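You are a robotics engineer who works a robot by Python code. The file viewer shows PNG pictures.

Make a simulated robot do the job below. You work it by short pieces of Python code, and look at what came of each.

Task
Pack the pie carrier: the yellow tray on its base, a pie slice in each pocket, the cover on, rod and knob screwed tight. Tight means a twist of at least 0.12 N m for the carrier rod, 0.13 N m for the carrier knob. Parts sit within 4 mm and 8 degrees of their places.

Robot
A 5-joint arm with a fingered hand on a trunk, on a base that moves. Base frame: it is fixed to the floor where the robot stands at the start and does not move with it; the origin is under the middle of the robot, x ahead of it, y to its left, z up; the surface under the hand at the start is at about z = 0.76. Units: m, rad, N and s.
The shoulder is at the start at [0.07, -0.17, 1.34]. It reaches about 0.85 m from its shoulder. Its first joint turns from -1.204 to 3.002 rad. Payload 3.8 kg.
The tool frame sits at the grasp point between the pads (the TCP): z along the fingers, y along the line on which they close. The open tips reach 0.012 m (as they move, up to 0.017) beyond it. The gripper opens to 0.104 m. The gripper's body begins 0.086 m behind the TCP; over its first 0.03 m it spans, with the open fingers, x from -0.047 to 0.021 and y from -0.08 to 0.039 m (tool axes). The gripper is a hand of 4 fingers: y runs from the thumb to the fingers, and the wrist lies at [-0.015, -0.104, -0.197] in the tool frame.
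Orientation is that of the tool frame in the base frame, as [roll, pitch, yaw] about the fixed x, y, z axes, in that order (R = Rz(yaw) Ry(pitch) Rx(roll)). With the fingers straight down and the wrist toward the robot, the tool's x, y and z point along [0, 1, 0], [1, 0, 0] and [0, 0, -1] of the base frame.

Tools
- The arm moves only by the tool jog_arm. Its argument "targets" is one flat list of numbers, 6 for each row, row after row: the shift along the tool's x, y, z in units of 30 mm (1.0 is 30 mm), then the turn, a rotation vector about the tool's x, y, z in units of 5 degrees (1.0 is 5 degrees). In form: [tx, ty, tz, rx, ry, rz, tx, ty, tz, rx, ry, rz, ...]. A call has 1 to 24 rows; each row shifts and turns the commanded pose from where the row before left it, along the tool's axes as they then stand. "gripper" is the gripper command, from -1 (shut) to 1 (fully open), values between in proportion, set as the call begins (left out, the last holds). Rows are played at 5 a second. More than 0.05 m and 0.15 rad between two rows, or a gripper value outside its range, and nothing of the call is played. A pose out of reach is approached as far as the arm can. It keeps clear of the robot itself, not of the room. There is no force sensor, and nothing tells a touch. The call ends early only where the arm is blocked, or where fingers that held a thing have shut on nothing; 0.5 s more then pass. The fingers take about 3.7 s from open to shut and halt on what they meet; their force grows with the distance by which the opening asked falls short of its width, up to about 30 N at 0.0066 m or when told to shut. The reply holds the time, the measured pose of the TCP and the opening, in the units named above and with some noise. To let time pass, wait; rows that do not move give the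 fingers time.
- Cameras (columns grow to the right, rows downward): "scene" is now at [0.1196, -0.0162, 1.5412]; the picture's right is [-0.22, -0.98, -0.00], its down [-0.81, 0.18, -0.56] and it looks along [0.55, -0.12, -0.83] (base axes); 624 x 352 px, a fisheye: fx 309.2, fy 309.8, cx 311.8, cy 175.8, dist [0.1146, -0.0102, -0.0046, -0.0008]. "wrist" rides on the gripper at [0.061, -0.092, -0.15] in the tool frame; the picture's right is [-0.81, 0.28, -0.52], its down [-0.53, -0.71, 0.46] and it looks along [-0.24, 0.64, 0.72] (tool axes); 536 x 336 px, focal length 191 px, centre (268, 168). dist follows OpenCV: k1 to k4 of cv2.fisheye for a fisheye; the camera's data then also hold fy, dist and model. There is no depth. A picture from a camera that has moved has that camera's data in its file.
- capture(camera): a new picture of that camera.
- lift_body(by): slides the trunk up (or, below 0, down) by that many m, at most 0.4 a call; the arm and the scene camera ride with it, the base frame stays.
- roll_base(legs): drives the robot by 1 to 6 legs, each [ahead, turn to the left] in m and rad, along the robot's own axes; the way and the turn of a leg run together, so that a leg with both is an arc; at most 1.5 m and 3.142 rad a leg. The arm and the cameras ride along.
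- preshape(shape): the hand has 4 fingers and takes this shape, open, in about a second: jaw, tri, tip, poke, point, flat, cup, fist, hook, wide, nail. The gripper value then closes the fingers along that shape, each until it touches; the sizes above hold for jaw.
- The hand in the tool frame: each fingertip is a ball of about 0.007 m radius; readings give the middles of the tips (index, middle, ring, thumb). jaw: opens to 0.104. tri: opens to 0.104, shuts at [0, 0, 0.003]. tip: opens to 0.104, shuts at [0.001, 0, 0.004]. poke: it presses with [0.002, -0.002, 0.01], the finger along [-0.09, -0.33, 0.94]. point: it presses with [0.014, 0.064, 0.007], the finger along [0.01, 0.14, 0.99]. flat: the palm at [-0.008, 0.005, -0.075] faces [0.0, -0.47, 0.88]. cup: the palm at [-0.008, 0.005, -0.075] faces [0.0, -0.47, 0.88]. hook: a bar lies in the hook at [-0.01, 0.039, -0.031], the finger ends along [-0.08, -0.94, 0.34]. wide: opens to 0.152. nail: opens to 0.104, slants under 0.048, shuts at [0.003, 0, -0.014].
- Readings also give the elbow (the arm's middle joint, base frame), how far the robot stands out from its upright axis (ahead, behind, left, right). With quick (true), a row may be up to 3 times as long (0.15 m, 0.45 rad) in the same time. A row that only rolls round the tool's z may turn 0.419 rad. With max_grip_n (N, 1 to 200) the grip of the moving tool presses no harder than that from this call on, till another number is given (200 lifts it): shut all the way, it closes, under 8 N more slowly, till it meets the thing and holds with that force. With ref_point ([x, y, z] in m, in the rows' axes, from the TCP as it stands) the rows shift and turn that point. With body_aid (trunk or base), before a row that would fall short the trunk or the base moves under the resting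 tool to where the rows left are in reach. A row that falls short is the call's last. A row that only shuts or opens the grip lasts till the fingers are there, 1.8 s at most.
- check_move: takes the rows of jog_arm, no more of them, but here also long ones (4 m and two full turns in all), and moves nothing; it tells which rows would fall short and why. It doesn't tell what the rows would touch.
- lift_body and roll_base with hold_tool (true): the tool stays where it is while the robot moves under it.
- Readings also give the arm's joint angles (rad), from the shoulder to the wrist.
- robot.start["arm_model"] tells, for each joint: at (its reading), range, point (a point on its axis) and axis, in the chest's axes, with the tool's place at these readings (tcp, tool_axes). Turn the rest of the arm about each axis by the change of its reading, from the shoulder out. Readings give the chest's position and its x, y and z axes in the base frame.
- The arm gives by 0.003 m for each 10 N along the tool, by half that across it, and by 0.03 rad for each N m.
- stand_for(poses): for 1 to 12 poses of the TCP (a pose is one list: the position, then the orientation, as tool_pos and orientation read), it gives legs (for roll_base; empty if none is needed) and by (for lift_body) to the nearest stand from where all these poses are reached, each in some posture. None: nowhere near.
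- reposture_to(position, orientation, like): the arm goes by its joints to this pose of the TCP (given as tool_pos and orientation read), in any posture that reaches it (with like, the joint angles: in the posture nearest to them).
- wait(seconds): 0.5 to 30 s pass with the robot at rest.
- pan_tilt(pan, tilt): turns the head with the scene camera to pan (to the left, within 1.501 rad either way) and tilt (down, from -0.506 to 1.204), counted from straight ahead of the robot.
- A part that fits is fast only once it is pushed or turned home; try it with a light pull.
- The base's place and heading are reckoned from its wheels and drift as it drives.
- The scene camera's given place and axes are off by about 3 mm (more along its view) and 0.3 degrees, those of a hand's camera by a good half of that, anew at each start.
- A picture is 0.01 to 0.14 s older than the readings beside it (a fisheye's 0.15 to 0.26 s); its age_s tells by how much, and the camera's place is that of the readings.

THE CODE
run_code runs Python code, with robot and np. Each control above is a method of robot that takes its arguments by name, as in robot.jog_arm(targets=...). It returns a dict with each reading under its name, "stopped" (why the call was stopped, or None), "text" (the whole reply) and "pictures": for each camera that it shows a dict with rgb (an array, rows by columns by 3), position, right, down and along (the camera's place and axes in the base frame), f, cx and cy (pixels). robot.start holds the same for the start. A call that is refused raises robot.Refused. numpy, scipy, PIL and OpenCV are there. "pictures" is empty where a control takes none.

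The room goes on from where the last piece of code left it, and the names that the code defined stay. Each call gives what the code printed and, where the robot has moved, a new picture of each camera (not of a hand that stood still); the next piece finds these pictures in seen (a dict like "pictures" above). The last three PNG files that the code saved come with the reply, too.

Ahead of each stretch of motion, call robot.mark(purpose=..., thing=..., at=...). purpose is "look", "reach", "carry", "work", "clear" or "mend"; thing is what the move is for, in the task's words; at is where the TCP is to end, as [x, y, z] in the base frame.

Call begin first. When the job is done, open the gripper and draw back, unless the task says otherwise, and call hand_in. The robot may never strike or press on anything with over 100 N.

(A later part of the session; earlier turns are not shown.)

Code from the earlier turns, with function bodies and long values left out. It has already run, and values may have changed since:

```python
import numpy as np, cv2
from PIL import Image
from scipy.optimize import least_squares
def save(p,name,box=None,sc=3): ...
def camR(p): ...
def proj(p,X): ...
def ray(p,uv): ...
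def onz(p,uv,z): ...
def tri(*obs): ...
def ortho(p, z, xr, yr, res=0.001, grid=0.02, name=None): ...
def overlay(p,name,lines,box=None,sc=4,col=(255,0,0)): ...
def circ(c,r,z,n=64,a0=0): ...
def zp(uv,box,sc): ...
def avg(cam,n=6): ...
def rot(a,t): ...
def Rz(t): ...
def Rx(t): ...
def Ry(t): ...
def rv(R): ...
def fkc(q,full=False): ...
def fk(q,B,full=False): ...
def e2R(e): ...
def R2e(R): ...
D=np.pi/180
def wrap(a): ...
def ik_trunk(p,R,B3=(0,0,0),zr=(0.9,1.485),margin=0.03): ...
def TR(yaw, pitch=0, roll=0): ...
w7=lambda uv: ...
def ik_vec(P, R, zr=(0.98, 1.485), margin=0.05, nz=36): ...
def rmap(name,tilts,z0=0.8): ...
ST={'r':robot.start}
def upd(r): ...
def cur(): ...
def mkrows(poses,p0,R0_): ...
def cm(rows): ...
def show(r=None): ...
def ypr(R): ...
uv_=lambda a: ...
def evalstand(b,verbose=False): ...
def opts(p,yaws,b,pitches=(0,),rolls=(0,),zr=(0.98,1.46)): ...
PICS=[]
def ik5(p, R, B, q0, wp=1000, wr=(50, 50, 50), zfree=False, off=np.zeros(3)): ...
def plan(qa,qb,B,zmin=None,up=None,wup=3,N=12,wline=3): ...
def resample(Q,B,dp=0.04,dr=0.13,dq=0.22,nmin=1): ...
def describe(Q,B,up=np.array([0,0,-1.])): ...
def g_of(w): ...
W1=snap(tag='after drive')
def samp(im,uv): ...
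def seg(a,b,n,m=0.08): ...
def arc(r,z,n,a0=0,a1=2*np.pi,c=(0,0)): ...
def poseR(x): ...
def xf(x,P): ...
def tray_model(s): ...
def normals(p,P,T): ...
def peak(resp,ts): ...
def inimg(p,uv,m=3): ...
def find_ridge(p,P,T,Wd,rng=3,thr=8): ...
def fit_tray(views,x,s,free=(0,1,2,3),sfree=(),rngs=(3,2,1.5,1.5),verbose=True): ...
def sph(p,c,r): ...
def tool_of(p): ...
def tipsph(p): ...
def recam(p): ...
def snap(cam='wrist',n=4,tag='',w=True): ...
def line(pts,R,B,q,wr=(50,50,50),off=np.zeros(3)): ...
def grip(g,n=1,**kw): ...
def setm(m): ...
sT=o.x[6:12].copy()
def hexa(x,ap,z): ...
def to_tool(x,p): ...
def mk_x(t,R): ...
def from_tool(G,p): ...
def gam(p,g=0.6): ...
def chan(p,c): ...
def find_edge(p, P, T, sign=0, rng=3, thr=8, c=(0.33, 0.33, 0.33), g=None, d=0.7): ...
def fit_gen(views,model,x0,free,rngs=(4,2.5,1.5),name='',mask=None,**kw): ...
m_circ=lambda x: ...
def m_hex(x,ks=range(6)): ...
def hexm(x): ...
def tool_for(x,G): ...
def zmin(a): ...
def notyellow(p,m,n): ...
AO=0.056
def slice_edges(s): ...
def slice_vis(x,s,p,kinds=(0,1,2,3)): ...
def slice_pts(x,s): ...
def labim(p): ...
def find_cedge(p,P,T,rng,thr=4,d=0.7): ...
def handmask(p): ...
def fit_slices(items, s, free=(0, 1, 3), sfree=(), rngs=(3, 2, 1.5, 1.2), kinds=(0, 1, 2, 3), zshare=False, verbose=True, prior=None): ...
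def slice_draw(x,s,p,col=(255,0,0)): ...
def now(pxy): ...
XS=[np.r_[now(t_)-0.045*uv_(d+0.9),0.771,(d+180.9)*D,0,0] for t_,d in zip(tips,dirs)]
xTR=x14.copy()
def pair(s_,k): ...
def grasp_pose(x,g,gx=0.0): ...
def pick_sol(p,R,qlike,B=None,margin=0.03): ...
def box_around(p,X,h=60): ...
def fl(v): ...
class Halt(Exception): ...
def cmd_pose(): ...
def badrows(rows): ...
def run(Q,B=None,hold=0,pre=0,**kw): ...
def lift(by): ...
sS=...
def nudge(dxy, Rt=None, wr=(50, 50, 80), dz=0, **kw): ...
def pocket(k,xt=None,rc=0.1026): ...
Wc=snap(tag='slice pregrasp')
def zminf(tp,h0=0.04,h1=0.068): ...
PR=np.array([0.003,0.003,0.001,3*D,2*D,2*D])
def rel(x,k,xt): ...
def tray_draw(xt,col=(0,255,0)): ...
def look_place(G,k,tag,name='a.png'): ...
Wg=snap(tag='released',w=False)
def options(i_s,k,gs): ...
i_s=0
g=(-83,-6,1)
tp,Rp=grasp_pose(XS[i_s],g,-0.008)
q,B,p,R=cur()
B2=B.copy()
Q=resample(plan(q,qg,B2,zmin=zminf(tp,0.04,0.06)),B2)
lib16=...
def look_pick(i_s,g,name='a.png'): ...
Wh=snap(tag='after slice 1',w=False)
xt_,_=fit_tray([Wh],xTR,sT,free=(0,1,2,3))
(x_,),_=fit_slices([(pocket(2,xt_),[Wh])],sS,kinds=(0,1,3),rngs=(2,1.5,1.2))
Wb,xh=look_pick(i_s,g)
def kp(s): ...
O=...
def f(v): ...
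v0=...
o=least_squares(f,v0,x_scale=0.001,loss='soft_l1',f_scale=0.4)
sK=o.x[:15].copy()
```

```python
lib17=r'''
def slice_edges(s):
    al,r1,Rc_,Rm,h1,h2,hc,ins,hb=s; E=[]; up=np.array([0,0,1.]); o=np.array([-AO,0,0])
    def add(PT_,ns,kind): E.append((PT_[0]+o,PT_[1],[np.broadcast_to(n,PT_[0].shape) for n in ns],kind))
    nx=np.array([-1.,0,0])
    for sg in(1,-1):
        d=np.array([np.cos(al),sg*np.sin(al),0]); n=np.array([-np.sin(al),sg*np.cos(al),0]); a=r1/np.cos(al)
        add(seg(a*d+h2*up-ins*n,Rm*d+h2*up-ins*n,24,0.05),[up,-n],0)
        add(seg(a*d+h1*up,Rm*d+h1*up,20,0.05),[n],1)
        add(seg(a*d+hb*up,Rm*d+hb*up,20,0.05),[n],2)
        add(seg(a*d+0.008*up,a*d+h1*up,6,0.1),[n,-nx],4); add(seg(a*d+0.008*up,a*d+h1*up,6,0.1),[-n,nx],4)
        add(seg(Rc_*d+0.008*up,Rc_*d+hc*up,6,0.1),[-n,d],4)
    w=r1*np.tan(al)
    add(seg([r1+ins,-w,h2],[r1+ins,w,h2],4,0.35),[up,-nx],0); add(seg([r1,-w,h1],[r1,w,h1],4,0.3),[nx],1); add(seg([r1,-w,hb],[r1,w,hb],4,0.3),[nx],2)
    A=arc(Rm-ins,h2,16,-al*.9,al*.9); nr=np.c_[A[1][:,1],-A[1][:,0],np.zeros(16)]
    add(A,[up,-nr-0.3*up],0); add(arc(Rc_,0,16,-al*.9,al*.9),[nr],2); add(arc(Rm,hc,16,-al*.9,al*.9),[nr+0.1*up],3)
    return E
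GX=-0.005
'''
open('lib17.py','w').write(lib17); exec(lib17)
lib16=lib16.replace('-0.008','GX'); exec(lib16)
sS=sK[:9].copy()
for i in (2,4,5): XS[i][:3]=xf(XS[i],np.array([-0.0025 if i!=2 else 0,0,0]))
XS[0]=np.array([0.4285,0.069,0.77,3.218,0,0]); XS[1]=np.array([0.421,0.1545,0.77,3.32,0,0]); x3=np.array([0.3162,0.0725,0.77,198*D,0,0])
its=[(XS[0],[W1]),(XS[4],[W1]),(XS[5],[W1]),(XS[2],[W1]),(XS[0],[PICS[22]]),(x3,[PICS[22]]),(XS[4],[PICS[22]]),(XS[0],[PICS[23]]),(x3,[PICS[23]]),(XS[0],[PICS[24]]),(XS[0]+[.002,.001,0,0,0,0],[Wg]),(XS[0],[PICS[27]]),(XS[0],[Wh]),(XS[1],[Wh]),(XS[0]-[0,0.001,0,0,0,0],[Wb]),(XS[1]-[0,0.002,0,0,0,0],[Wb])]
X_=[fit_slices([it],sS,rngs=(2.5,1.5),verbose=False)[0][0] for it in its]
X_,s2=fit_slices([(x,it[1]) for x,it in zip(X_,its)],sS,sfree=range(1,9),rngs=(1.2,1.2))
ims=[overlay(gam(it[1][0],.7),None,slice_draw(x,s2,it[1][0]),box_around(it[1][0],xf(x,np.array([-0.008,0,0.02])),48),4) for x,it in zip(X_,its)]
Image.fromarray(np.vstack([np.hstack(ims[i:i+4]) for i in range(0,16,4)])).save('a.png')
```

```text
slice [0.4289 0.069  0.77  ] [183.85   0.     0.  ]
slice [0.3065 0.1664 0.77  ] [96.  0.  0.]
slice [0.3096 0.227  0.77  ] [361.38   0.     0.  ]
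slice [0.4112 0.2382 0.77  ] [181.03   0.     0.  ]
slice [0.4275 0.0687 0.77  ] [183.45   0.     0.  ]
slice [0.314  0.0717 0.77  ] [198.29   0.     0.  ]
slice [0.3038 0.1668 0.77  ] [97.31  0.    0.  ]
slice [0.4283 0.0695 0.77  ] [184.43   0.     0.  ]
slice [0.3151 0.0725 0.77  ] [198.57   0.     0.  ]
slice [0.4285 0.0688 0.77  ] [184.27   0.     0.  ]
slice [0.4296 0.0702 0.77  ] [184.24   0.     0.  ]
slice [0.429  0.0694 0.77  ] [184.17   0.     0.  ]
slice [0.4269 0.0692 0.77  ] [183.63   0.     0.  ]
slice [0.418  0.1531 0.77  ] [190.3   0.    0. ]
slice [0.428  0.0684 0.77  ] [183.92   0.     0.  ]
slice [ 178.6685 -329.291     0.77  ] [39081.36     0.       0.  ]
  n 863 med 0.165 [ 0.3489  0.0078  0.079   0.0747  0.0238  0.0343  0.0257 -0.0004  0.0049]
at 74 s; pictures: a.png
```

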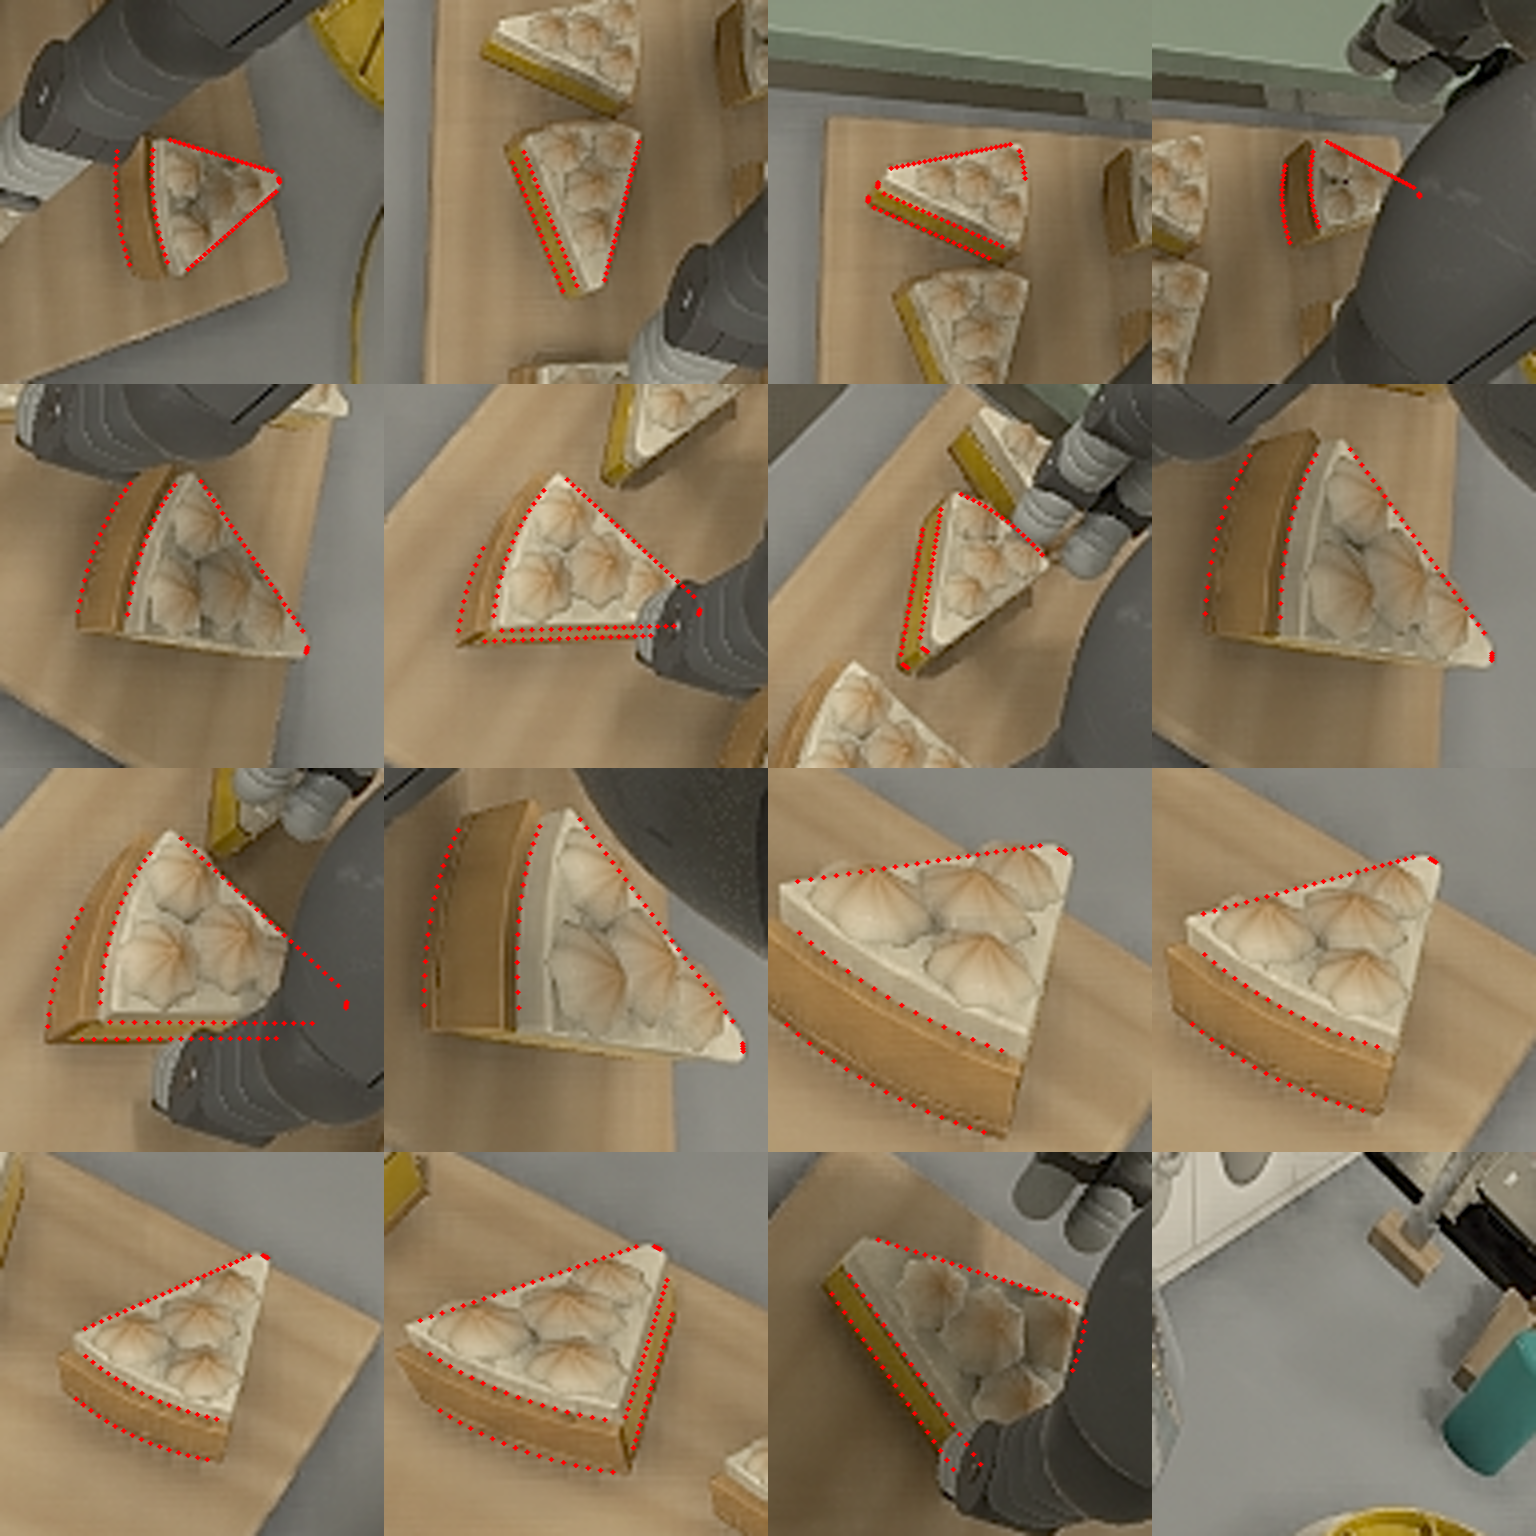

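```python
lib17=lib17.replace("[up,-n],0","[up,-n+0.15*up],0").replace("[up,-nx],0","[up,-nx+0.15*up],0").replace('GX=-0.005','GX=-0.006')+r'''
def take(x,g,name='a.png',N=8,dz=0):
    tp,Rp=grasp_pose(x,g,GX); d=tp-cur()[2]; print('  off',d)
    if np.hypot(d[0],d[1])>0.012: raise Halt('not over slice')
    if np.hypot(d[0],d[1])>0.0022: nudge(d,Rp)
    lift(tp[2]+dz-cur()[2][2]); grip(-1,max_grip_n=N)
    W=snap(tag='gripped'); print('  w',ST['r']['width'],ST['r']['fingertips'])
    (xd,),_=fit_slices([(x,[W])],sS,rngs=(4,3,2,1.5),prior=np.array([.01,.01,1,.2,1,1])); G=to_tool(xd,W); print('  in hand',G[0])
    overlay(gam(W,.7),name,slice_draw(xd,sS,W),(195,140,305,260),8)
    return W,G
'''
open('lib17.py','w').write(lib17); exec(lib17)
sS=s2.copy(); XS[0]=X_[14]; XS[1]=X_[13]+[0.001,0,0,0,0,0]; XS[2]=X_[3]; XS[4]=(X_[1]+X_[6])/2; XS[5]=X_[2]
Wd,Gs=take(XS[0],g,dz=0.001)
```

```text
off [-0.0005  0.0003 -0.0393]
t 75.0 stopped: None | pos [0.4339, 0.069, 0.7938] ypr [-79.24  -5.93   1.04] w 0.0549 q [ 0.353  0.435  0.815 -1.569  2.304] B [-0.1507 -0.0959  1.1501  1.3983]
t 76.9 stopped: None | pos [0.4342, 0.0686, 0.7935] ypr [-79.23  -5.99   1.09] w 0.0353 q [ 0.353  0.435  0.815 -1.569  2.304] B [-0.1503 -0.0958  1.1501  1.3984]
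  tips [[0.0092, 0.0201, 0.0036], [-0.0093, 0.0253, 0.0045], [-0.025, -0.0065, -0.0603], [-0.0001, -0.0271, 0.002]]
  w 0.0331 [[0.0084, 0.0195, 0.0042], [-0.0093, 0.0253, 0.0045], [-0.0247, -0.0059, -0.0638], [-0.0001, -0.0271, 0.002]]
slice [0.4265 0.0696 0.77  ] [184.84   0.     0.  ]
  n 29 med 0.139 
  in hand [-0.0078  0.0001  0.0235]
at 77 s; pictures: scene, wrist, a.png
```

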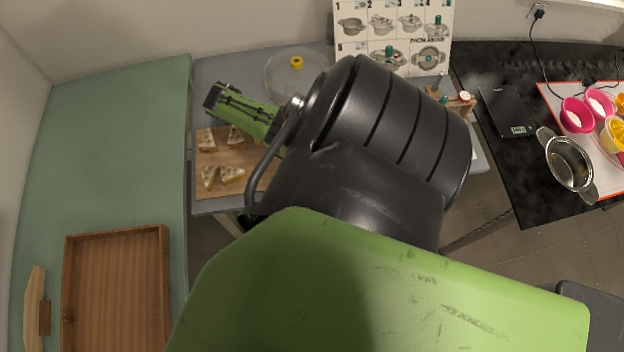

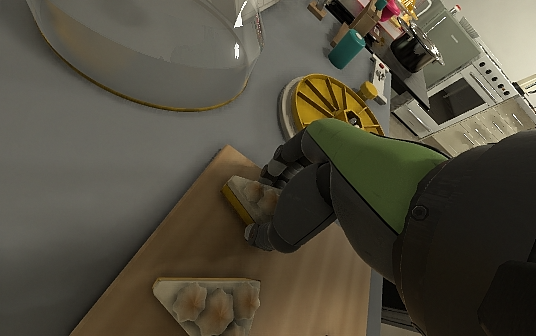

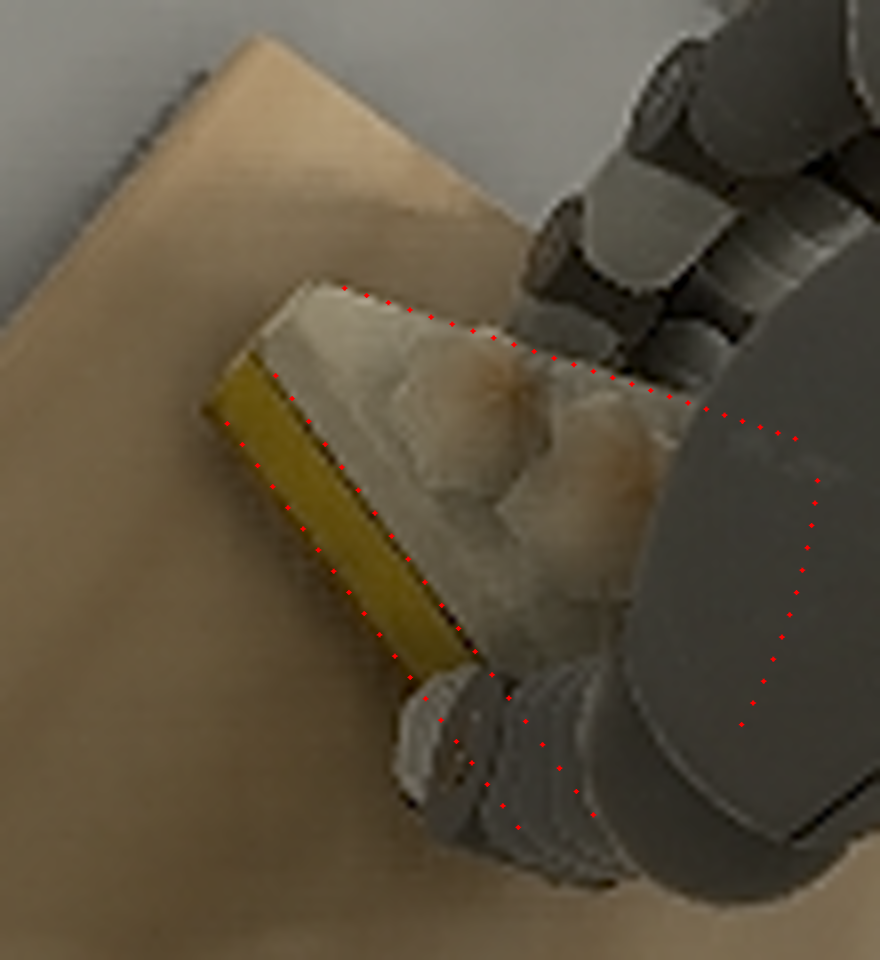

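```python
lib17=lib17.replace("[up,-nx+0.15*up],0","[up,-nx+0.3*up],0")+r'''
def carry(G,k,qlike,zfix=None,hov=0.04,lmin=0.075):
    q,B,p,R=cur(); tp,Rp=tool_for(pocket(k),G)
    if zfix: zpl=zfix; qp=ik5(tp,Rp,np.r_[B[:3],zfix],np.array(qlike))
    else: qp,zpl=pick_sol(tp,Rp,qlike)
    print('  place',tp,ypr(Rp),qp,zpl,'rot err',rv(fk(qp,B)[1]@Rp.T)/D)
    if np.linalg.norm(qp-np.array(qlike))>0.6: raise Halt('other posture')
    B2=B.copy(); B2[3]=max(zpl+hov,B[3]+lmin); up=G[1][:,2]; h=B2[3]-zpl
    z0=p[2]+B2[3]-B[3]; zf=zminf(tp,h,max(h,0.07))
    Q=resample(plan(q,qp,B2,zmin=lambda a:min(zf(a),z0+0.5*np.hypot(*(a-p)[:2])),up=up,wup=4),B2); describe(Q[::3],B2,up)
    robot.mark(purpose='carry',thing='pie slice',at=fl(tp))
    lift(B2[3]-B[3])
    if abs(ST['r']['width']-0.0335)>0.004: raise Halt('grip changed')
    run(Q)
'''
open('lib17.py','w').write(lib17); exec(lib17)
xTR=np.array([0.3872,-0.1518,0.8015,-25.4*D,0,0])
(xd,),_=fit_slices([(from_tool(Gs,Wd),[Wd])],sS,rngs=(2,1.5)); Gs=to_tool(xd,Wd)
carry(Gs,5,[-0.8,0.8,1.3,-0.3,1.6],zfix=1.438)
Wf,xs_,xt_=look_place(Gs,5,'over pocket')
```

```text
slice [0.4271 0.0695 0.77  ] [-174.95   -0.      0.  ]
  n 34 med 0.338 
  place [ 0.3945 -0.224   0.8047] [10.3165 -5.9916  1.0946] [-0.816   0.812   1.2816 -0.2984  1.6287] 1.438 rot err [-0.3144  1.1469 -0.008 ]
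[ 0.31  0.44  0.87 -1.56  2.26] tcp [0.435 0.063 0.874] ypr [-76.  -6.   1.] tilt 0 wrist [0.4  0.14 1.08] elbow [ 0.22 -0.05  1.2 ]
[ 0.08  0.49  1.17 -1.49  2.  ] tcp [0.43  0.036 0.875] ypr [-54.  -6.   1.] tilt 0 wrist [0.37 0.09 1.08] elbow [ 0.2  -0.12  1.18]
[-0.17  0.54  1.43 -1.34  1.8 ] tcp [0.406 0.004 0.874] ypr [-32.  -6.   1.] tilt 0 wrist [0.32 0.03 1.08] elbow [ 0.18 -0.19  1.19]
[-0.47  0.64  1.61 -1.07  1.67] tcp [ 0.38  -0.051  0.875] ypr [-11.  -5.   1.] tilt 1 wrist [ 0.29 -0.05  1.08] elbow [ 0.18 -0.27  1.22]
[-0.79  0.85  1.57 -0.61  1.65] tcp [ 0.389 -0.137  0.88 ] ypr [10. -5.  1.] tilt 1 wrist [ 0.31 -0.17  1.08] elbow [ 0.21 -0.33  1.3 ]
[-0.82  0.81  1.28 -0.3   1.63] tcp [ 0.395 -0.224  0.845] ypr [10. -7.  1.] tilt 1 wrist [ 0.32 -0.26  1.05] elbow [ 0.2  -0.34  1.3 ]
t 78.9 stopped: None | pos [0.4356, 0.0685, 0.8728] ypr [-79.19  -5.99   0.92] w 0.0341 q [ 0.351  0.435  0.817 -1.569  2.304] B [-0.1483 -0.0961  1.1501  1.4772]
t 82.5 stopped: None | pos [0.3949, -0.2246, 0.8439] ypr [10.4  -7.19  1.04] w 0.0341 q [-0.812  0.81   1.271 -0.29   1.621] B [-0.1487 -0.0964  1.1502  1.4772]
  err mm [-1.8 -0.2  0. ] deg [0.05 0.03 0.1 ]
  w 0.0341 [[0.0085, 0.0202, 0.0028], [-0.0089, 0.024, 0.0036], [-0.0252, -0.004, -0.0666], [-0.0003, -0.0262, 0.0032]]
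tray [ 0.3852 -0.1518  0.8011] yaw,tilt [-25.25   0.     0.  ] n 197 med 0.11 
slice [ 0.3937 -0.2319  0.8206] [-85.2    0.34   1.47]
  n 31 med 0.108 
  to pocket: radial 0.4, side 1.7, up 39.8 mm, yaw -0.0 deg, tilt [-0.4  1.2]
  to pocket: radial 0.9, side 1.9, up 39.8 mm, yaw 0.1 deg, tilt [0.3 1.5]
at 83 s; pictures: scene, wrist, a.png
```

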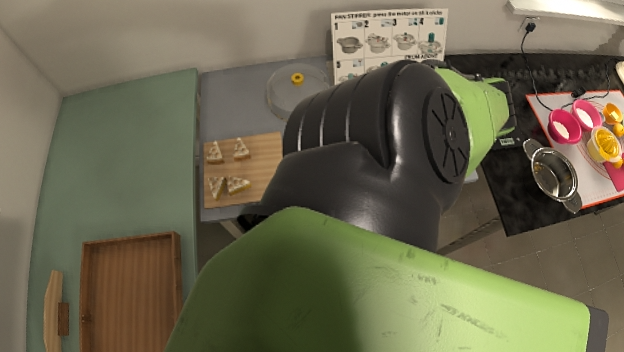

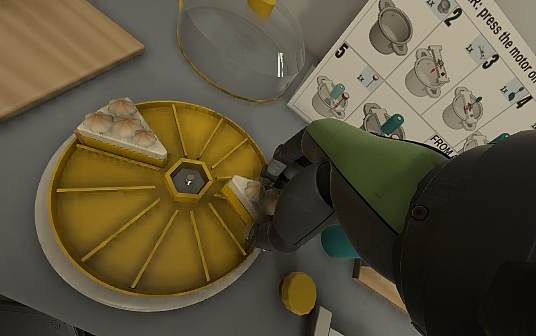

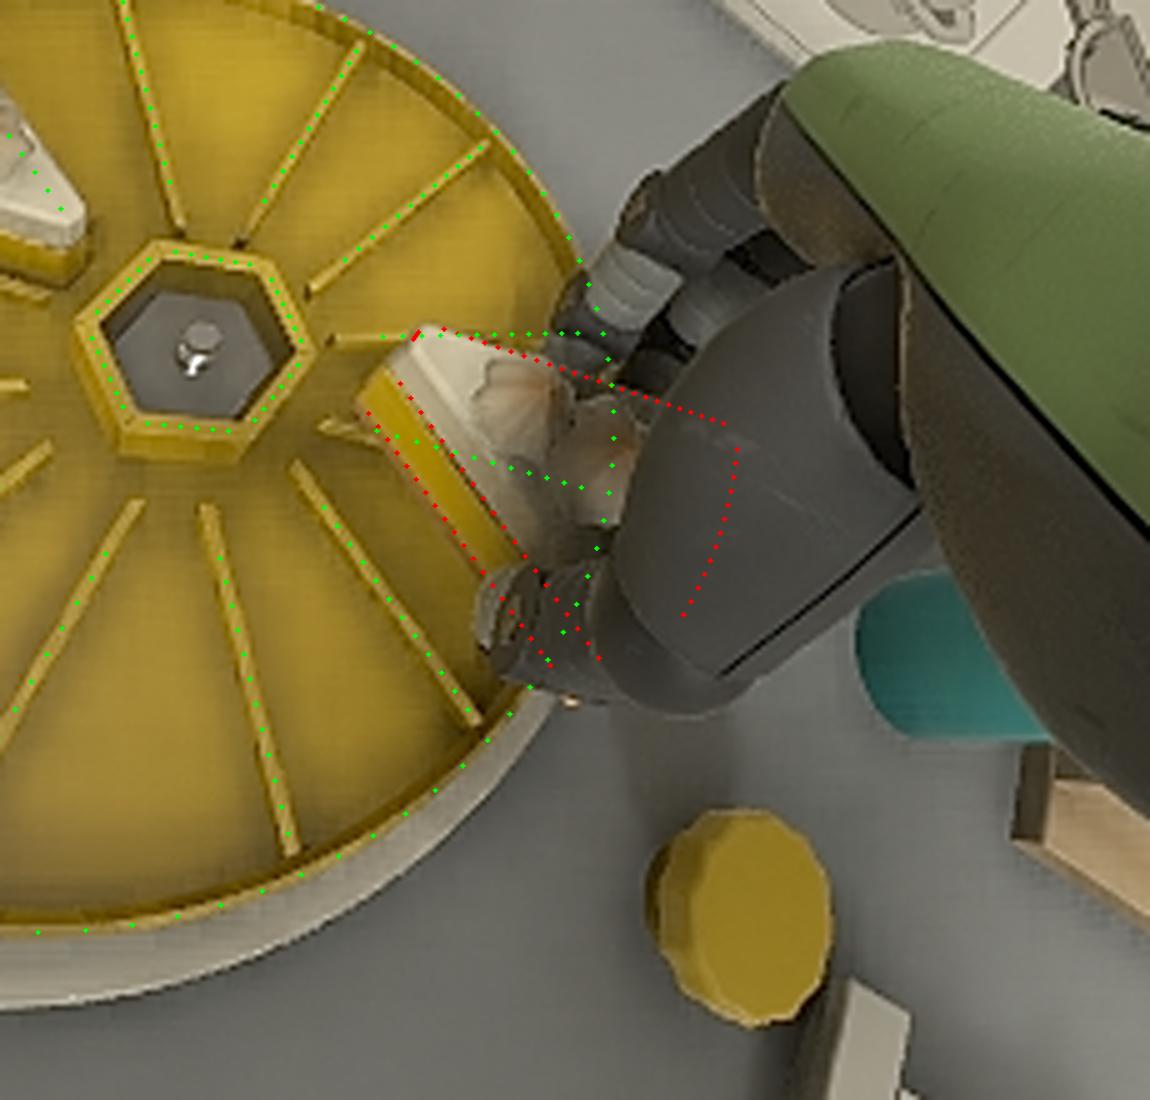

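```python
(x_,),_=fit_slices([(pocket(2,xt_),[Wf])],sS,kinds=(0,1,3),rngs=(2,1.5,1.2)); rel(x_,2,xt_)
overlay(gam(Wf,.75),'b.png',slice_draw(x_,sS,Wf),(60,85,220,205),7)
Gs=to_tool(xs_,Wf)
lift(-0.029)
Wf,xs_,xt_=look_place(Gs,5,'over pocket low')
```

```text
slice [ 0.3789 -0.0729  0.7808] [94.96  0.    0.  ]
  n 52 med 0.176 
  to pocket: radial -0.5, side -0.3, up 0.0 mm, yaw 0.2 deg, tilt [0. 0.]
t 84.1 stopped: None | pos [0.3963, -0.225, 0.8143] ypr [10.44 -7.2   0.92] w 0.0341 q [-0.806  0.806  1.267 -0.29   1.618] B [-0.15   -0.0949  1.1501  1.4503]
  w 0.0341 [[0.0085, 0.0202, 0.0028], [-0.0089, 0.024, 0.0036], [-0.0252, -0.004, -0.0666], [-0.0003, -0.0262, 0.0032]]
tray [ 0.3868 -0.1523  0.8007] yaw,tilt [-25.27   0.     0.  ] n 198 med 0.112 
slice [ 0.3928 -0.232   0.7905] [-87.07   1.24   3.66]
  n 34 med 0.215 
  to pocket: radial 1.3, side 2.0, up 10.2 mm, yaw 0.1 deg, tilt [0.3 1.5]
  to pocket: radial 0.3, side -0.6, up 10.0 mm, yaw -1.8 deg, tilt [1.2 3.7]
at 85 s; pictures: scene, wrist, b.png, a.png
```

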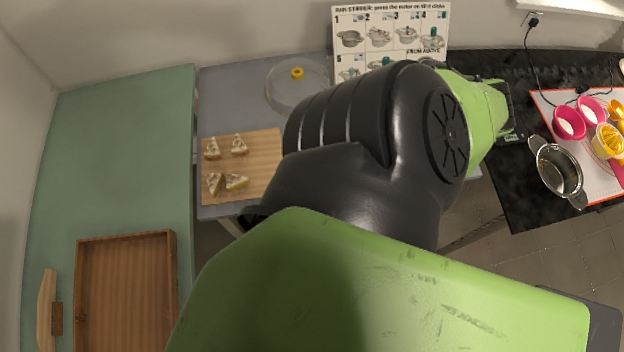

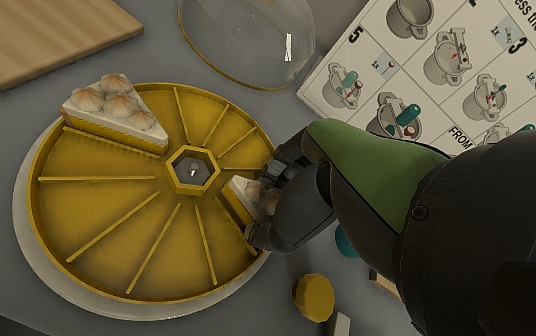

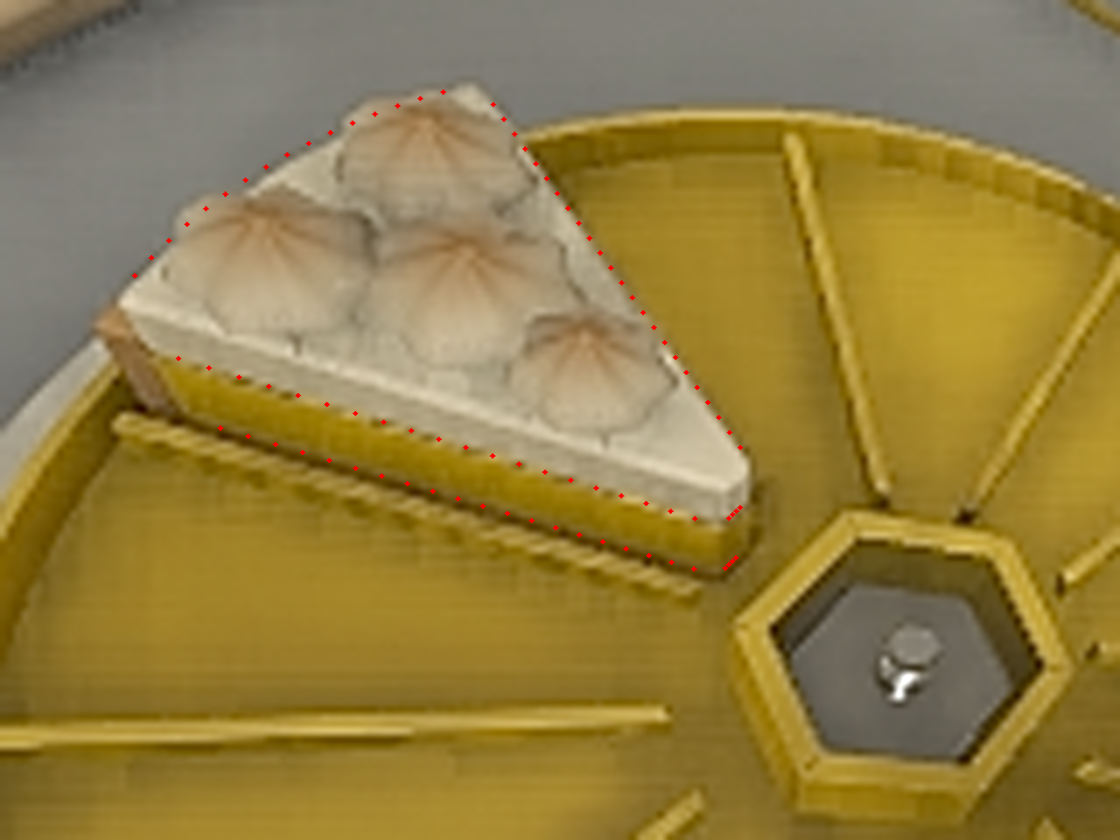

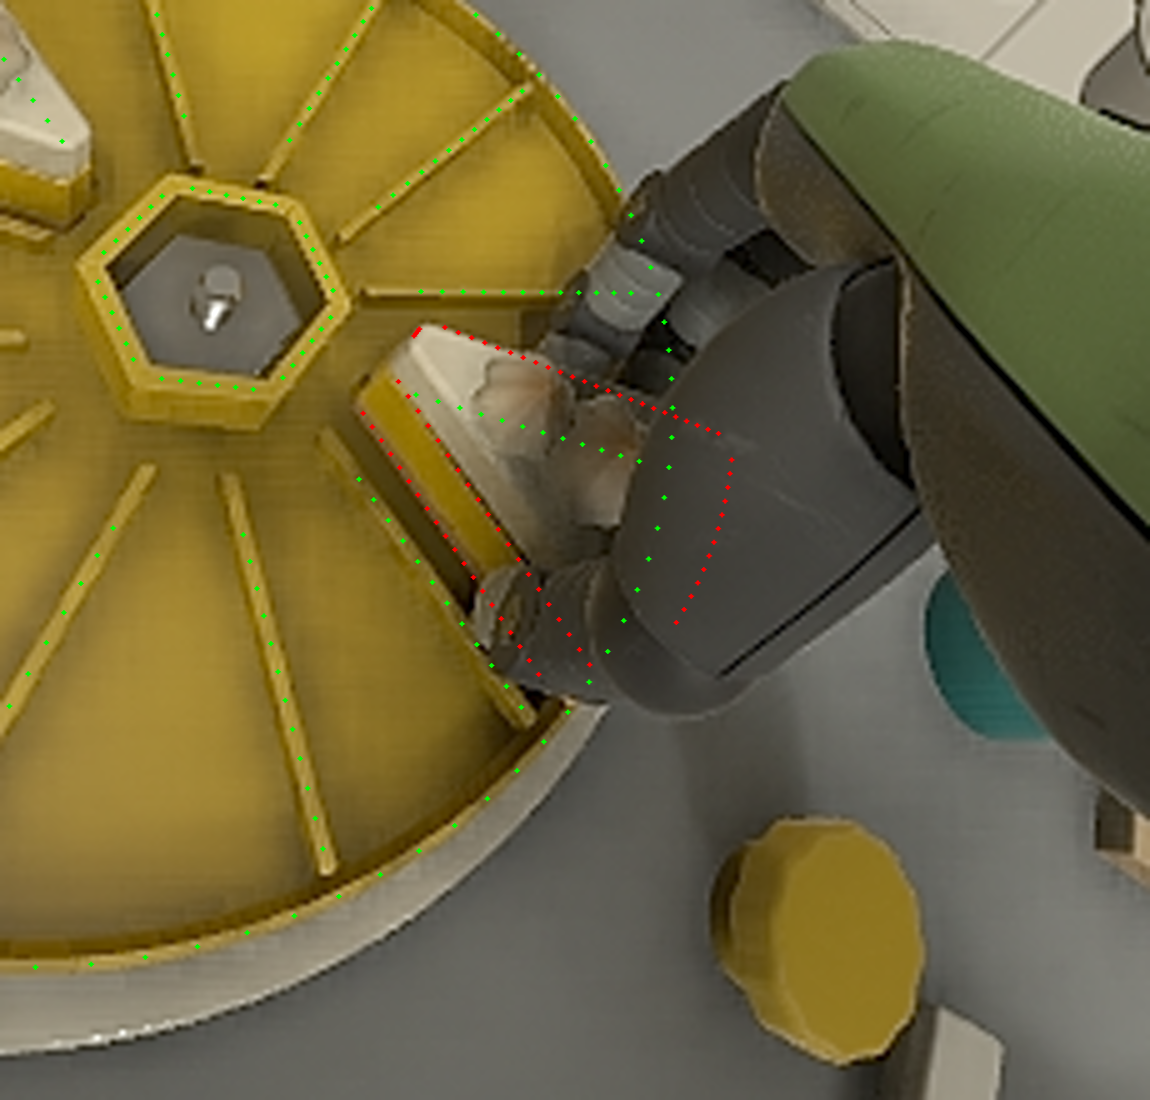

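```python
lib18=r'''
def look_place(G,k,tag,name='a.png',kinds=(0,1,2,3)):
    W=snap(tag=tag); print('  w',ST['r']['width'],ST['r']['fingertips'])
    xt,_=fit_tray([W],xTR,sT,free=(0,1,2,3),rngs=(3,2,1.5,1.2))
    x0=from_tool(G,W); (x,),_=fit_slices([(x0,[W])],sS,free=(0,1,3),prior=PR,rngs=(2.5,1.5,1.2),kinds=kinds)
    rel(x0,k,xt); rel(x,k,xt)
    overlay(gam(W,.75),name,slice_draw(x0,sS,W)+tray_draw(xt),(170,130,350,290),6)
    return W,(x+x0)/2 if abs(x[3]-x0[3])<1 else x,xt
def setdown(x,k,xt):
    t=pocket(k,xt); d=t[:3]-x[:3]
    if np.hypot(d[0],d[1])>0.006 or not -0.016<d[2]<-0.006: raise Halt('unexpected offset')
    R=cur()[3]; q,B,p,_=cur(); pc,Rc=cmd_pose(); Rn=Rz(wrap(t[3]-x[3]))@Rc
    Q=line([pc+[d[0],d[1],d[2]*0.15],pc+[d[0],d[1],d[2]*0.6],pc+d-[0,0,0.0005]],Rn,B,q,wr=(50,50,90)); print('  rot err',rv(fk(Q[-1],B)[1]@Rn.T)/D)
    run(Q)
'''
open('lib18.py','w').write(lib18); exec(lib18)
x_=from_tool(Gs,Wf); x_[:2]=0.85*x_[:2]+0.15*xs_[:2]
setdown(x_,5,xt_)
Wf,xs_,xt_=look_place(Gs,5,'in pocket')
```

```text
rot err [ 0.0573 -0.2638 -0.0017]
t 85.6 stopped: None | pos [0.3941, -0.2249, 0.8044] ypr [10.44 -6.91  0.98] w 0.0341 q [-0.77   0.773  1.223 -0.272  1.576] B [-0.1495 -0.0956  1.1501  1.4506]
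  err mm [-0.3 -1.7  0.1] deg [-0.05  0.05  0.22]
  w 0.0341 [[0.0085, 0.0202, 0.0028], [-0.0089, 0.024, 0.0036], [-0.0252, -0.004, -0.0666], [-0.0003, -0.0262, 0.0032]]
tray [ 0.3865 -0.1531  0.8013] yaw,tilt [-25.23   0.     0.  ] n 199 med 0.104 
slice [ 0.3915 -0.2327  0.7811] [-87.82   0.45   1.2 ]
  n 31 med 0.2 
  to pocket: radial 0.4, side 0.0, up 0.1 mm, yaw 0.0 deg, tilt [0.4 1.2]
  to pocket: radial 0.2, side -1.6, up 0.1 mm, yaw -2.6 deg, tilt [0.4 1.2]
at 86 s; pictures: scene, wrist, a.png
```

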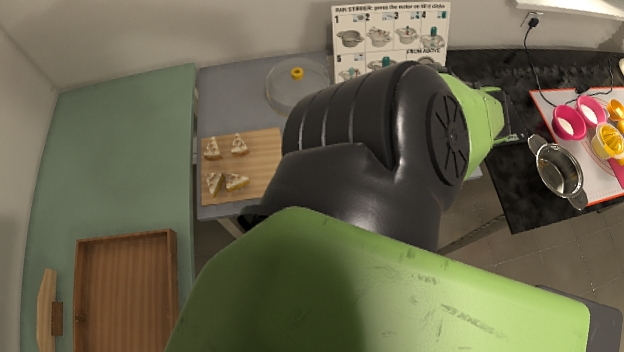

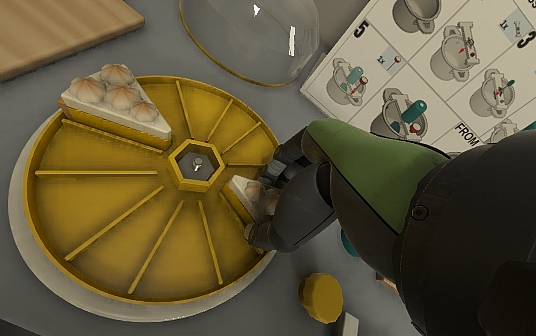

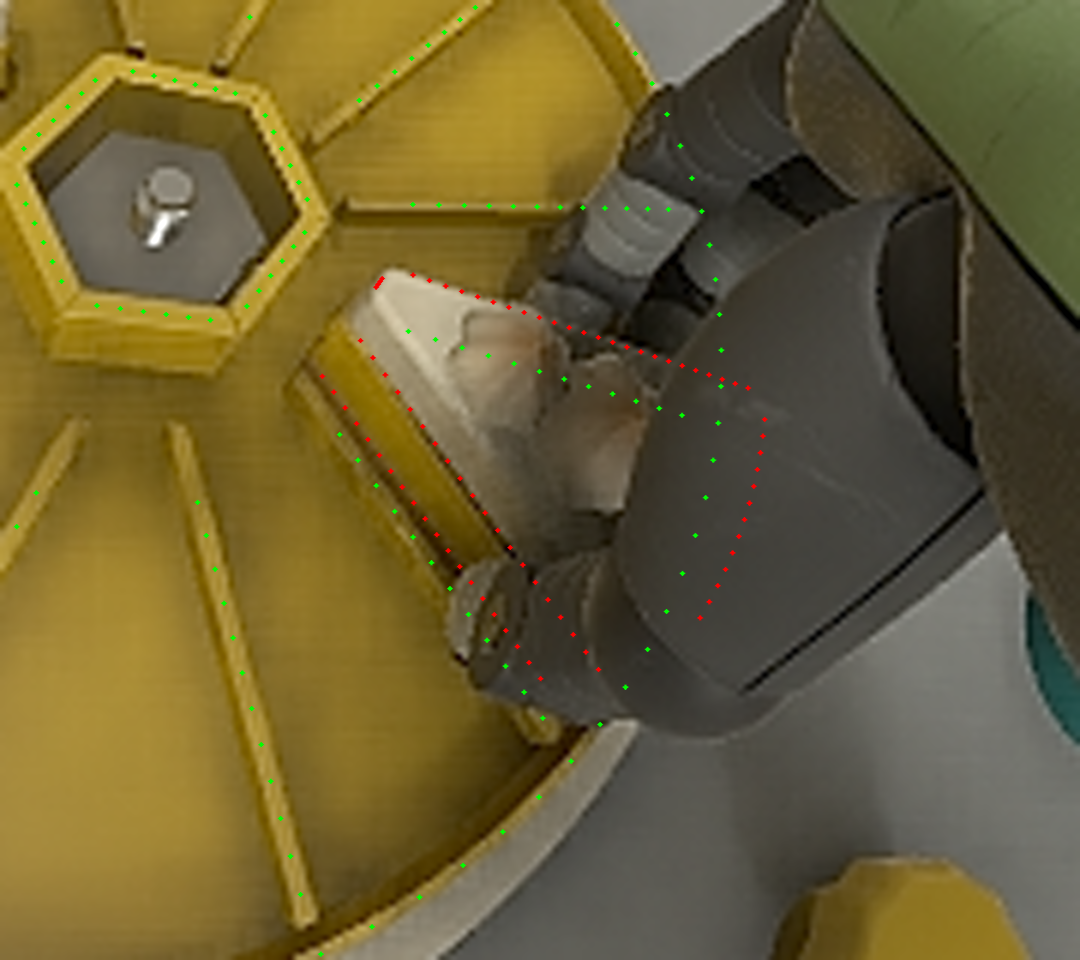

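```python
lib19=r'''
def leave_reach(tp,Rp,qlike,thing='pie slice',w0=0.052,w1=0.056,hov=0.04,go=True,rise=(0.004,0.018,0.036,0.056)):
    q,B,p,R=cur(); qg,zg=pick_sol(tp,Rp,qlike); print('  pick',qg,zg)
    if np.linalg.norm(qg-np.array(qlike))>0.6: raise Halt('other posture')
    if zg+hov>B[3]: raise Halt('trunk too low')
    Q1=line([p+[0,0,z] for z in rise],R,B,q); print('  rise rot',rv(fk(Q1[-1],B)[1]@R.T)/D,fk(Q1[-1],B)[0]-p)
    if np.linalg.norm(fk(Q1[-1],B)[0]-p-[0,0,rise[-1]])>0.003 or np.linalg.norm(rv(fk(Q1[-2],B)[1]@R.T))>6*D: raise Halt('cannot rise straight')
    Q2=resample(plan(Q1[-1],qg,B,zmin=p[2]+rise[-1]),B); describe(Q2[::3],B)
    if not go: return
    robot.mark(purpose='clear',thing='pie slice',at=fl(p+[0,0,rise[-1]]))
    run(np.vstack([[q]*4,Q1]),gripper=g_of(w0))
    W=snap(tag='left',w=False,n=3)
    robot.mark(purpose='reach',thing=thing,at=fl(tp))
    run(Q2,gripper=g_of(w1))
    if np.hypot(*(cur()[2]-tp)[:2])>0.01: raise Halt('not above')
    lift(tp[2]+hov-cur()[2][2])
    return W
def check_pockets(W,ks,name='b.png'):
    xt,_=fit_tray([W],xTR,sT,free=(0,1,2,3)); L=[]
    for k in ks:
        (x,),_=fit_slices([(pocket(k,xt),[W])],sS,kinds=(0,1,3),rngs=(2,1.5,1.2),prior=PR*3); rel(x,k,xt); L+=slice_draw(pocket(k,xt),sS,W)
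    overlay(gam(W,.75),name,L,box_around(W,xt,135),4)
'''
open('lib19.py','w').write(lib19); exec(lib19)
i_s=1;k_p=3;g=(84,2,0)
Wl=leave_reach(*grasp_pose(XS[i_s],g,GX),[-0.83,1.93,1.67,0.23,1.54])
check_pockets(Wl,[2,5])
Wb,xh=look_pick(i_s,g)
```

```text
pick [-0.832   1.935   1.6681  0.2288  1.5555] 1.136367861277362
  rise rot [-1.1902  2.2003 -0.3048] [0.0001 0.0001 0.0559]
[-1.    1.01  1.49 -0.35  1.83] tcp [ 0.398 -0.208  0.867] ypr [14. -9.  1.] tilt 9 wrist [ 0.33 -0.24  1.08] elbow [ 0.24 -0.34  1.33]
[-1.    1.22  1.58 -0.18  1.76] tcp [ 0.418 -0.105  0.914] ypr [35. -7.  7.] tilt 10 wrist [ 0.38 -0.18  1.12] elbow [ 0.29 -0.31  1.36]
[-0.97  1.46  1.63 -0.03  1.69] tcp [ 0.428 -0.007  0.972] ypr [56. -3.  9.] tilt 9 wrist [ 0.41 -0.11  1.17] elbow [ 0.34 -0.25  1.4 ]
[-0.9   1.71  1.66  0.12  1.62] tcp [0.429 0.085 1.041] ypr [77.  1.  6.] tilt 6 wrist [ 0.44 -0.03  1.23] elbow [ 0.36 -0.19  1.46]
[-0.83  1.93  1.67  0.23  1.56] tcp [0.425 0.154 1.107] ypr [94.  2. -0.] tilt 2 wrist [0.45 0.04 1.3 ] elbow [ 0.37 -0.13  1.51]
t 88.1 stopped: None | pos [0.3957, -0.2244, 0.8612] ypr [10.11 -9.32  0.12] w 0.0525 q [-1.004  0.984  1.471 -0.377  1.845] B [-0.1495 -0.0954  1.1501  1.4505]
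  err mm [1.4 0.5 0.8] deg [-0.08  0.02  0.1 ]
t 91.2 stopped: None | pos [0.4259, 0.1531, 1.1045] ypr [94.38  1.81  0.23] w 0.0552 q [-0.834  1.937  1.663  0.236  1.559] B [-0.1489 -0.0953  1.1501  1.4502]
  err mm [ 0.9 -1.2 -1.9] deg [-0.2   0.23  0.09]
t 94.8 stopped: None | pos [0.4251, 0.1541, 0.8343] ypr [94.2   1.92  0.34] w 0.0552 q [-0.833  1.937  1.663  0.237  1.56 ] B [-0.1502 -0.0957  1.1501  1.1768]
tray [ 0.3876 -0.1517  0.8024] yaw,tilt [-25.37   0.     0.  ] n 202 med 0.11 
slice [ 0.3814 -0.0732  0.7821] [94.81  0.    0.  ]
  n 58 med 0.252 
  to pocket: radial -0.9, side -0.1, up 0.0 mm, yaw 0.2 deg, tilt [0. 0.]
slice [ 0.3939 -0.2315  0.7821] [-84.49   0.     0.  ]
  n 47 med 0.227 
  to pocket: radial 0.5, side -0.2, up 0.0 mm, yaw 0.9 deg, tilt [0. 0.]
slice [0.4201 0.1533 0.77  ] [190.73   0.     0.  ]
  n 47 med 0.115 
  was [0.419  0.1531] 190.2989576269636
  to go [ 0.001   0.0005 -0.0419]
at 95 s; pictures: scene, wrist, b.png, a.png
```

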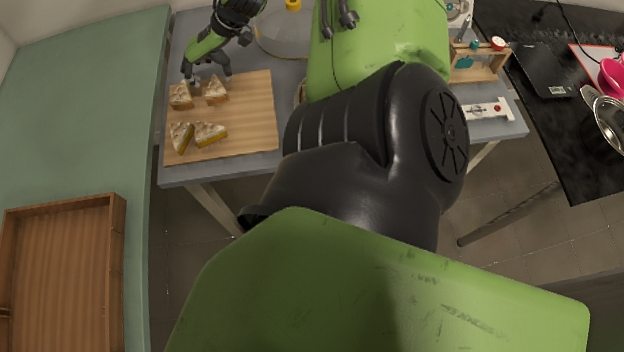

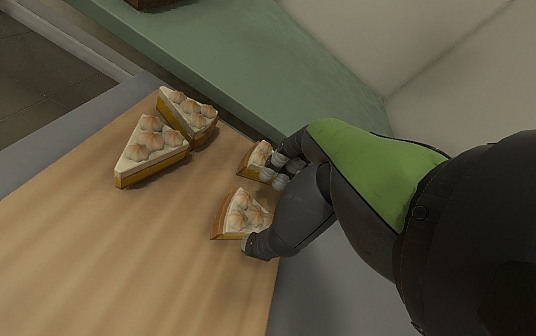

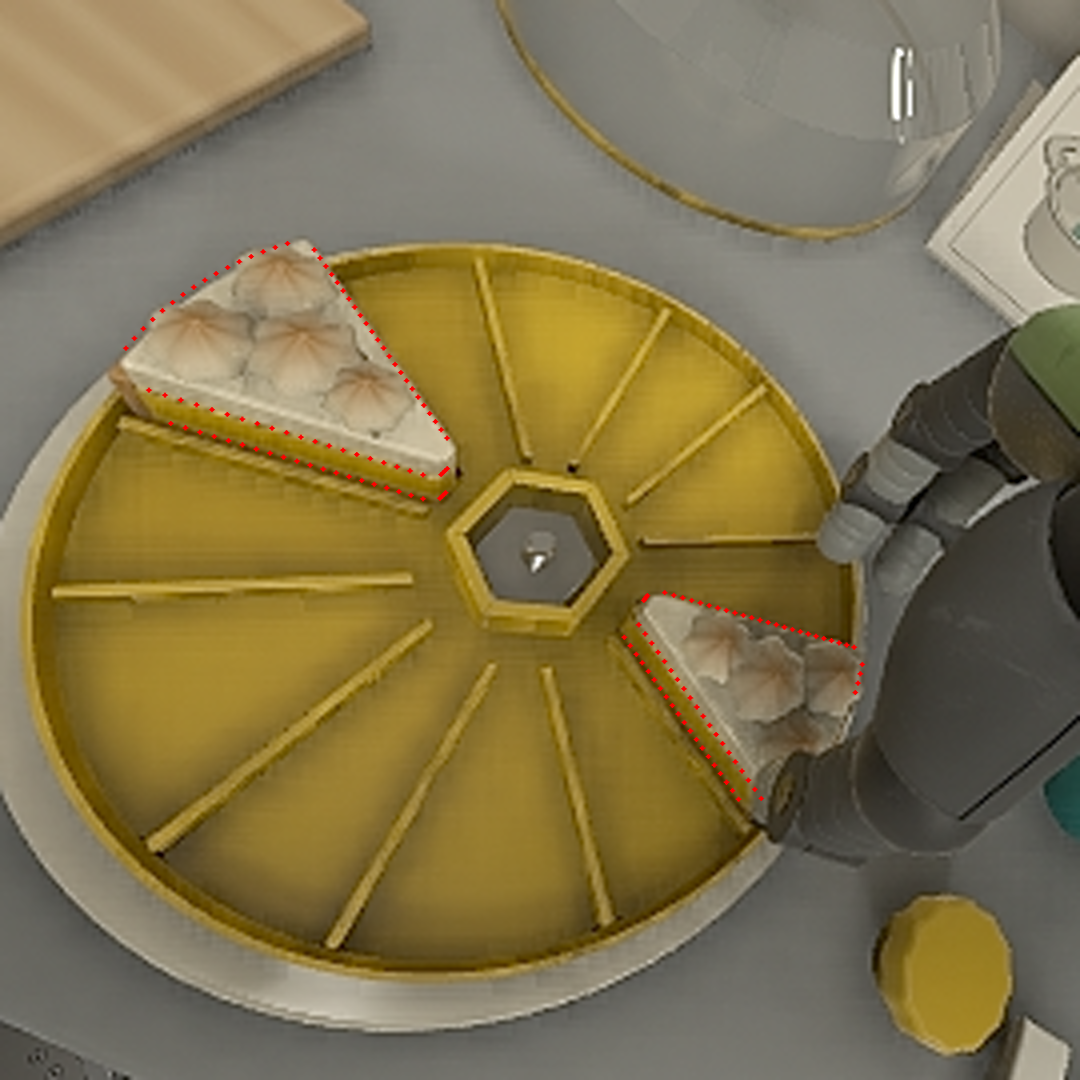

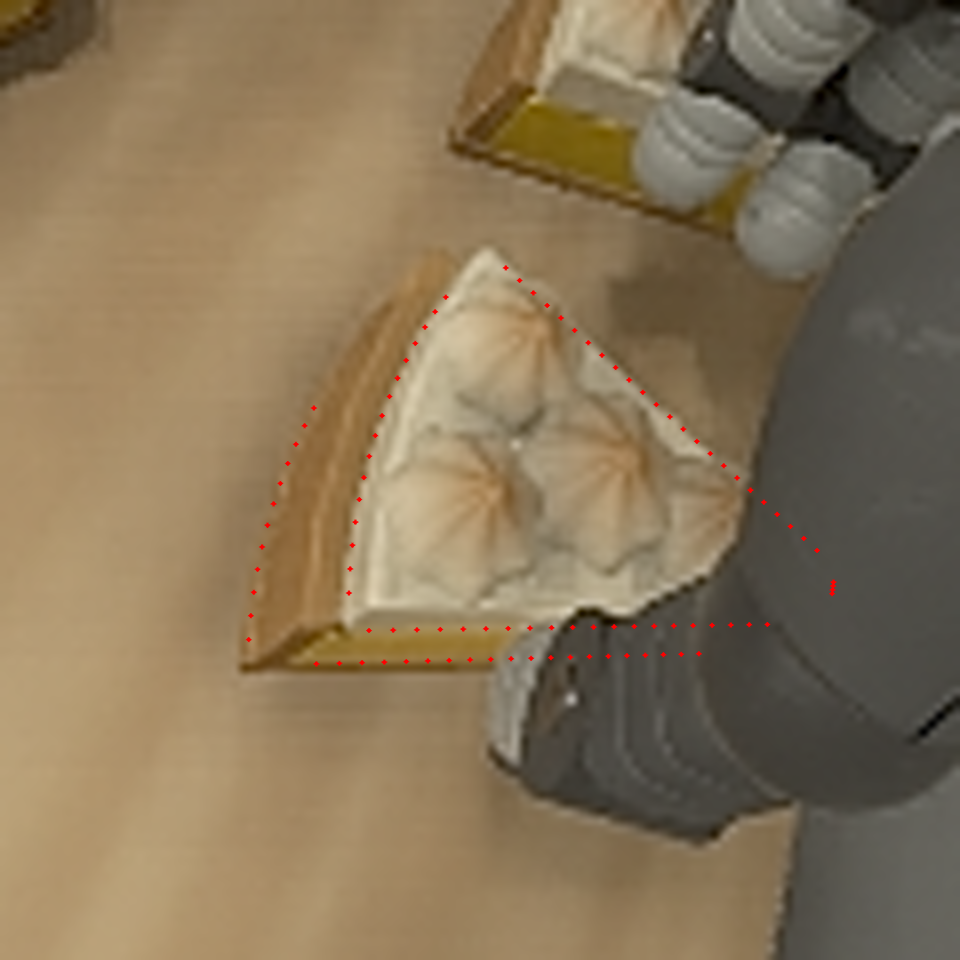

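```python
X_,_=fit_slices([(XS[4],[Wb])],sS,rngs=(2,1.5,1.2)); XS[4]=X_[0]
XS[i_s]=xh
Wd,Gs=take(xh,g)
tp,Rp=tool_for(pocket(3),Gs); print(ypr(Rp),ik_trunk(tp,Rp,cur()[1][:3]))
```

```text
slice [0.3041 0.1684 0.77  ] [93.23  0.    0.  ]
  n 62 med 0.091 
  off [ 0.001   0.0005 -0.0419]
t 96.4 stopped: None | pos [0.4259, 0.1534, 0.7918] ypr [94.2   1.92  0.34] w 0.0552 q [-0.833  1.937  1.663  0.239  1.56 ] B [-0.1496 -0.0954  1.1501  1.1349]
t 98.3 stopped: None | pos [0.4252, 0.1533, 0.7905] ypr [94.38  1.92  0.34] w 0.0328 q [-0.833  1.936  1.663  0.237  1.56 ] B [-0.1494 -0.0953  1.1501  1.1349]
  tips [[0.0079, 0.025, 0.004], [-0.0091, 0.0208, 0.0037], [-0.0253, -0.0077, -0.0615], [0.0003, -0.0258, 0.0027]]
  w 0.0326 [[0.0079, 0.025, 0.004], [-0.0091, 0.0208, 0.0037], [-0.0246, -0.0054, -0.0649], [0.0003, -0.0258, 0.0027]]
slice [0.4187 0.1519 0.77  ] [188.81   0.     0.  ]
  n 30 med 0.212 
  in hand [ 0.0065 -0.0017  0.0205]
[60.1636  1.9247  0.344 ] [(array([-0.8309,  0.7484,  1.4426,  0.0428,  0.8281]), 1.4223301222845677)]
at 99 s; pictures: scene, wrist, a.png
```

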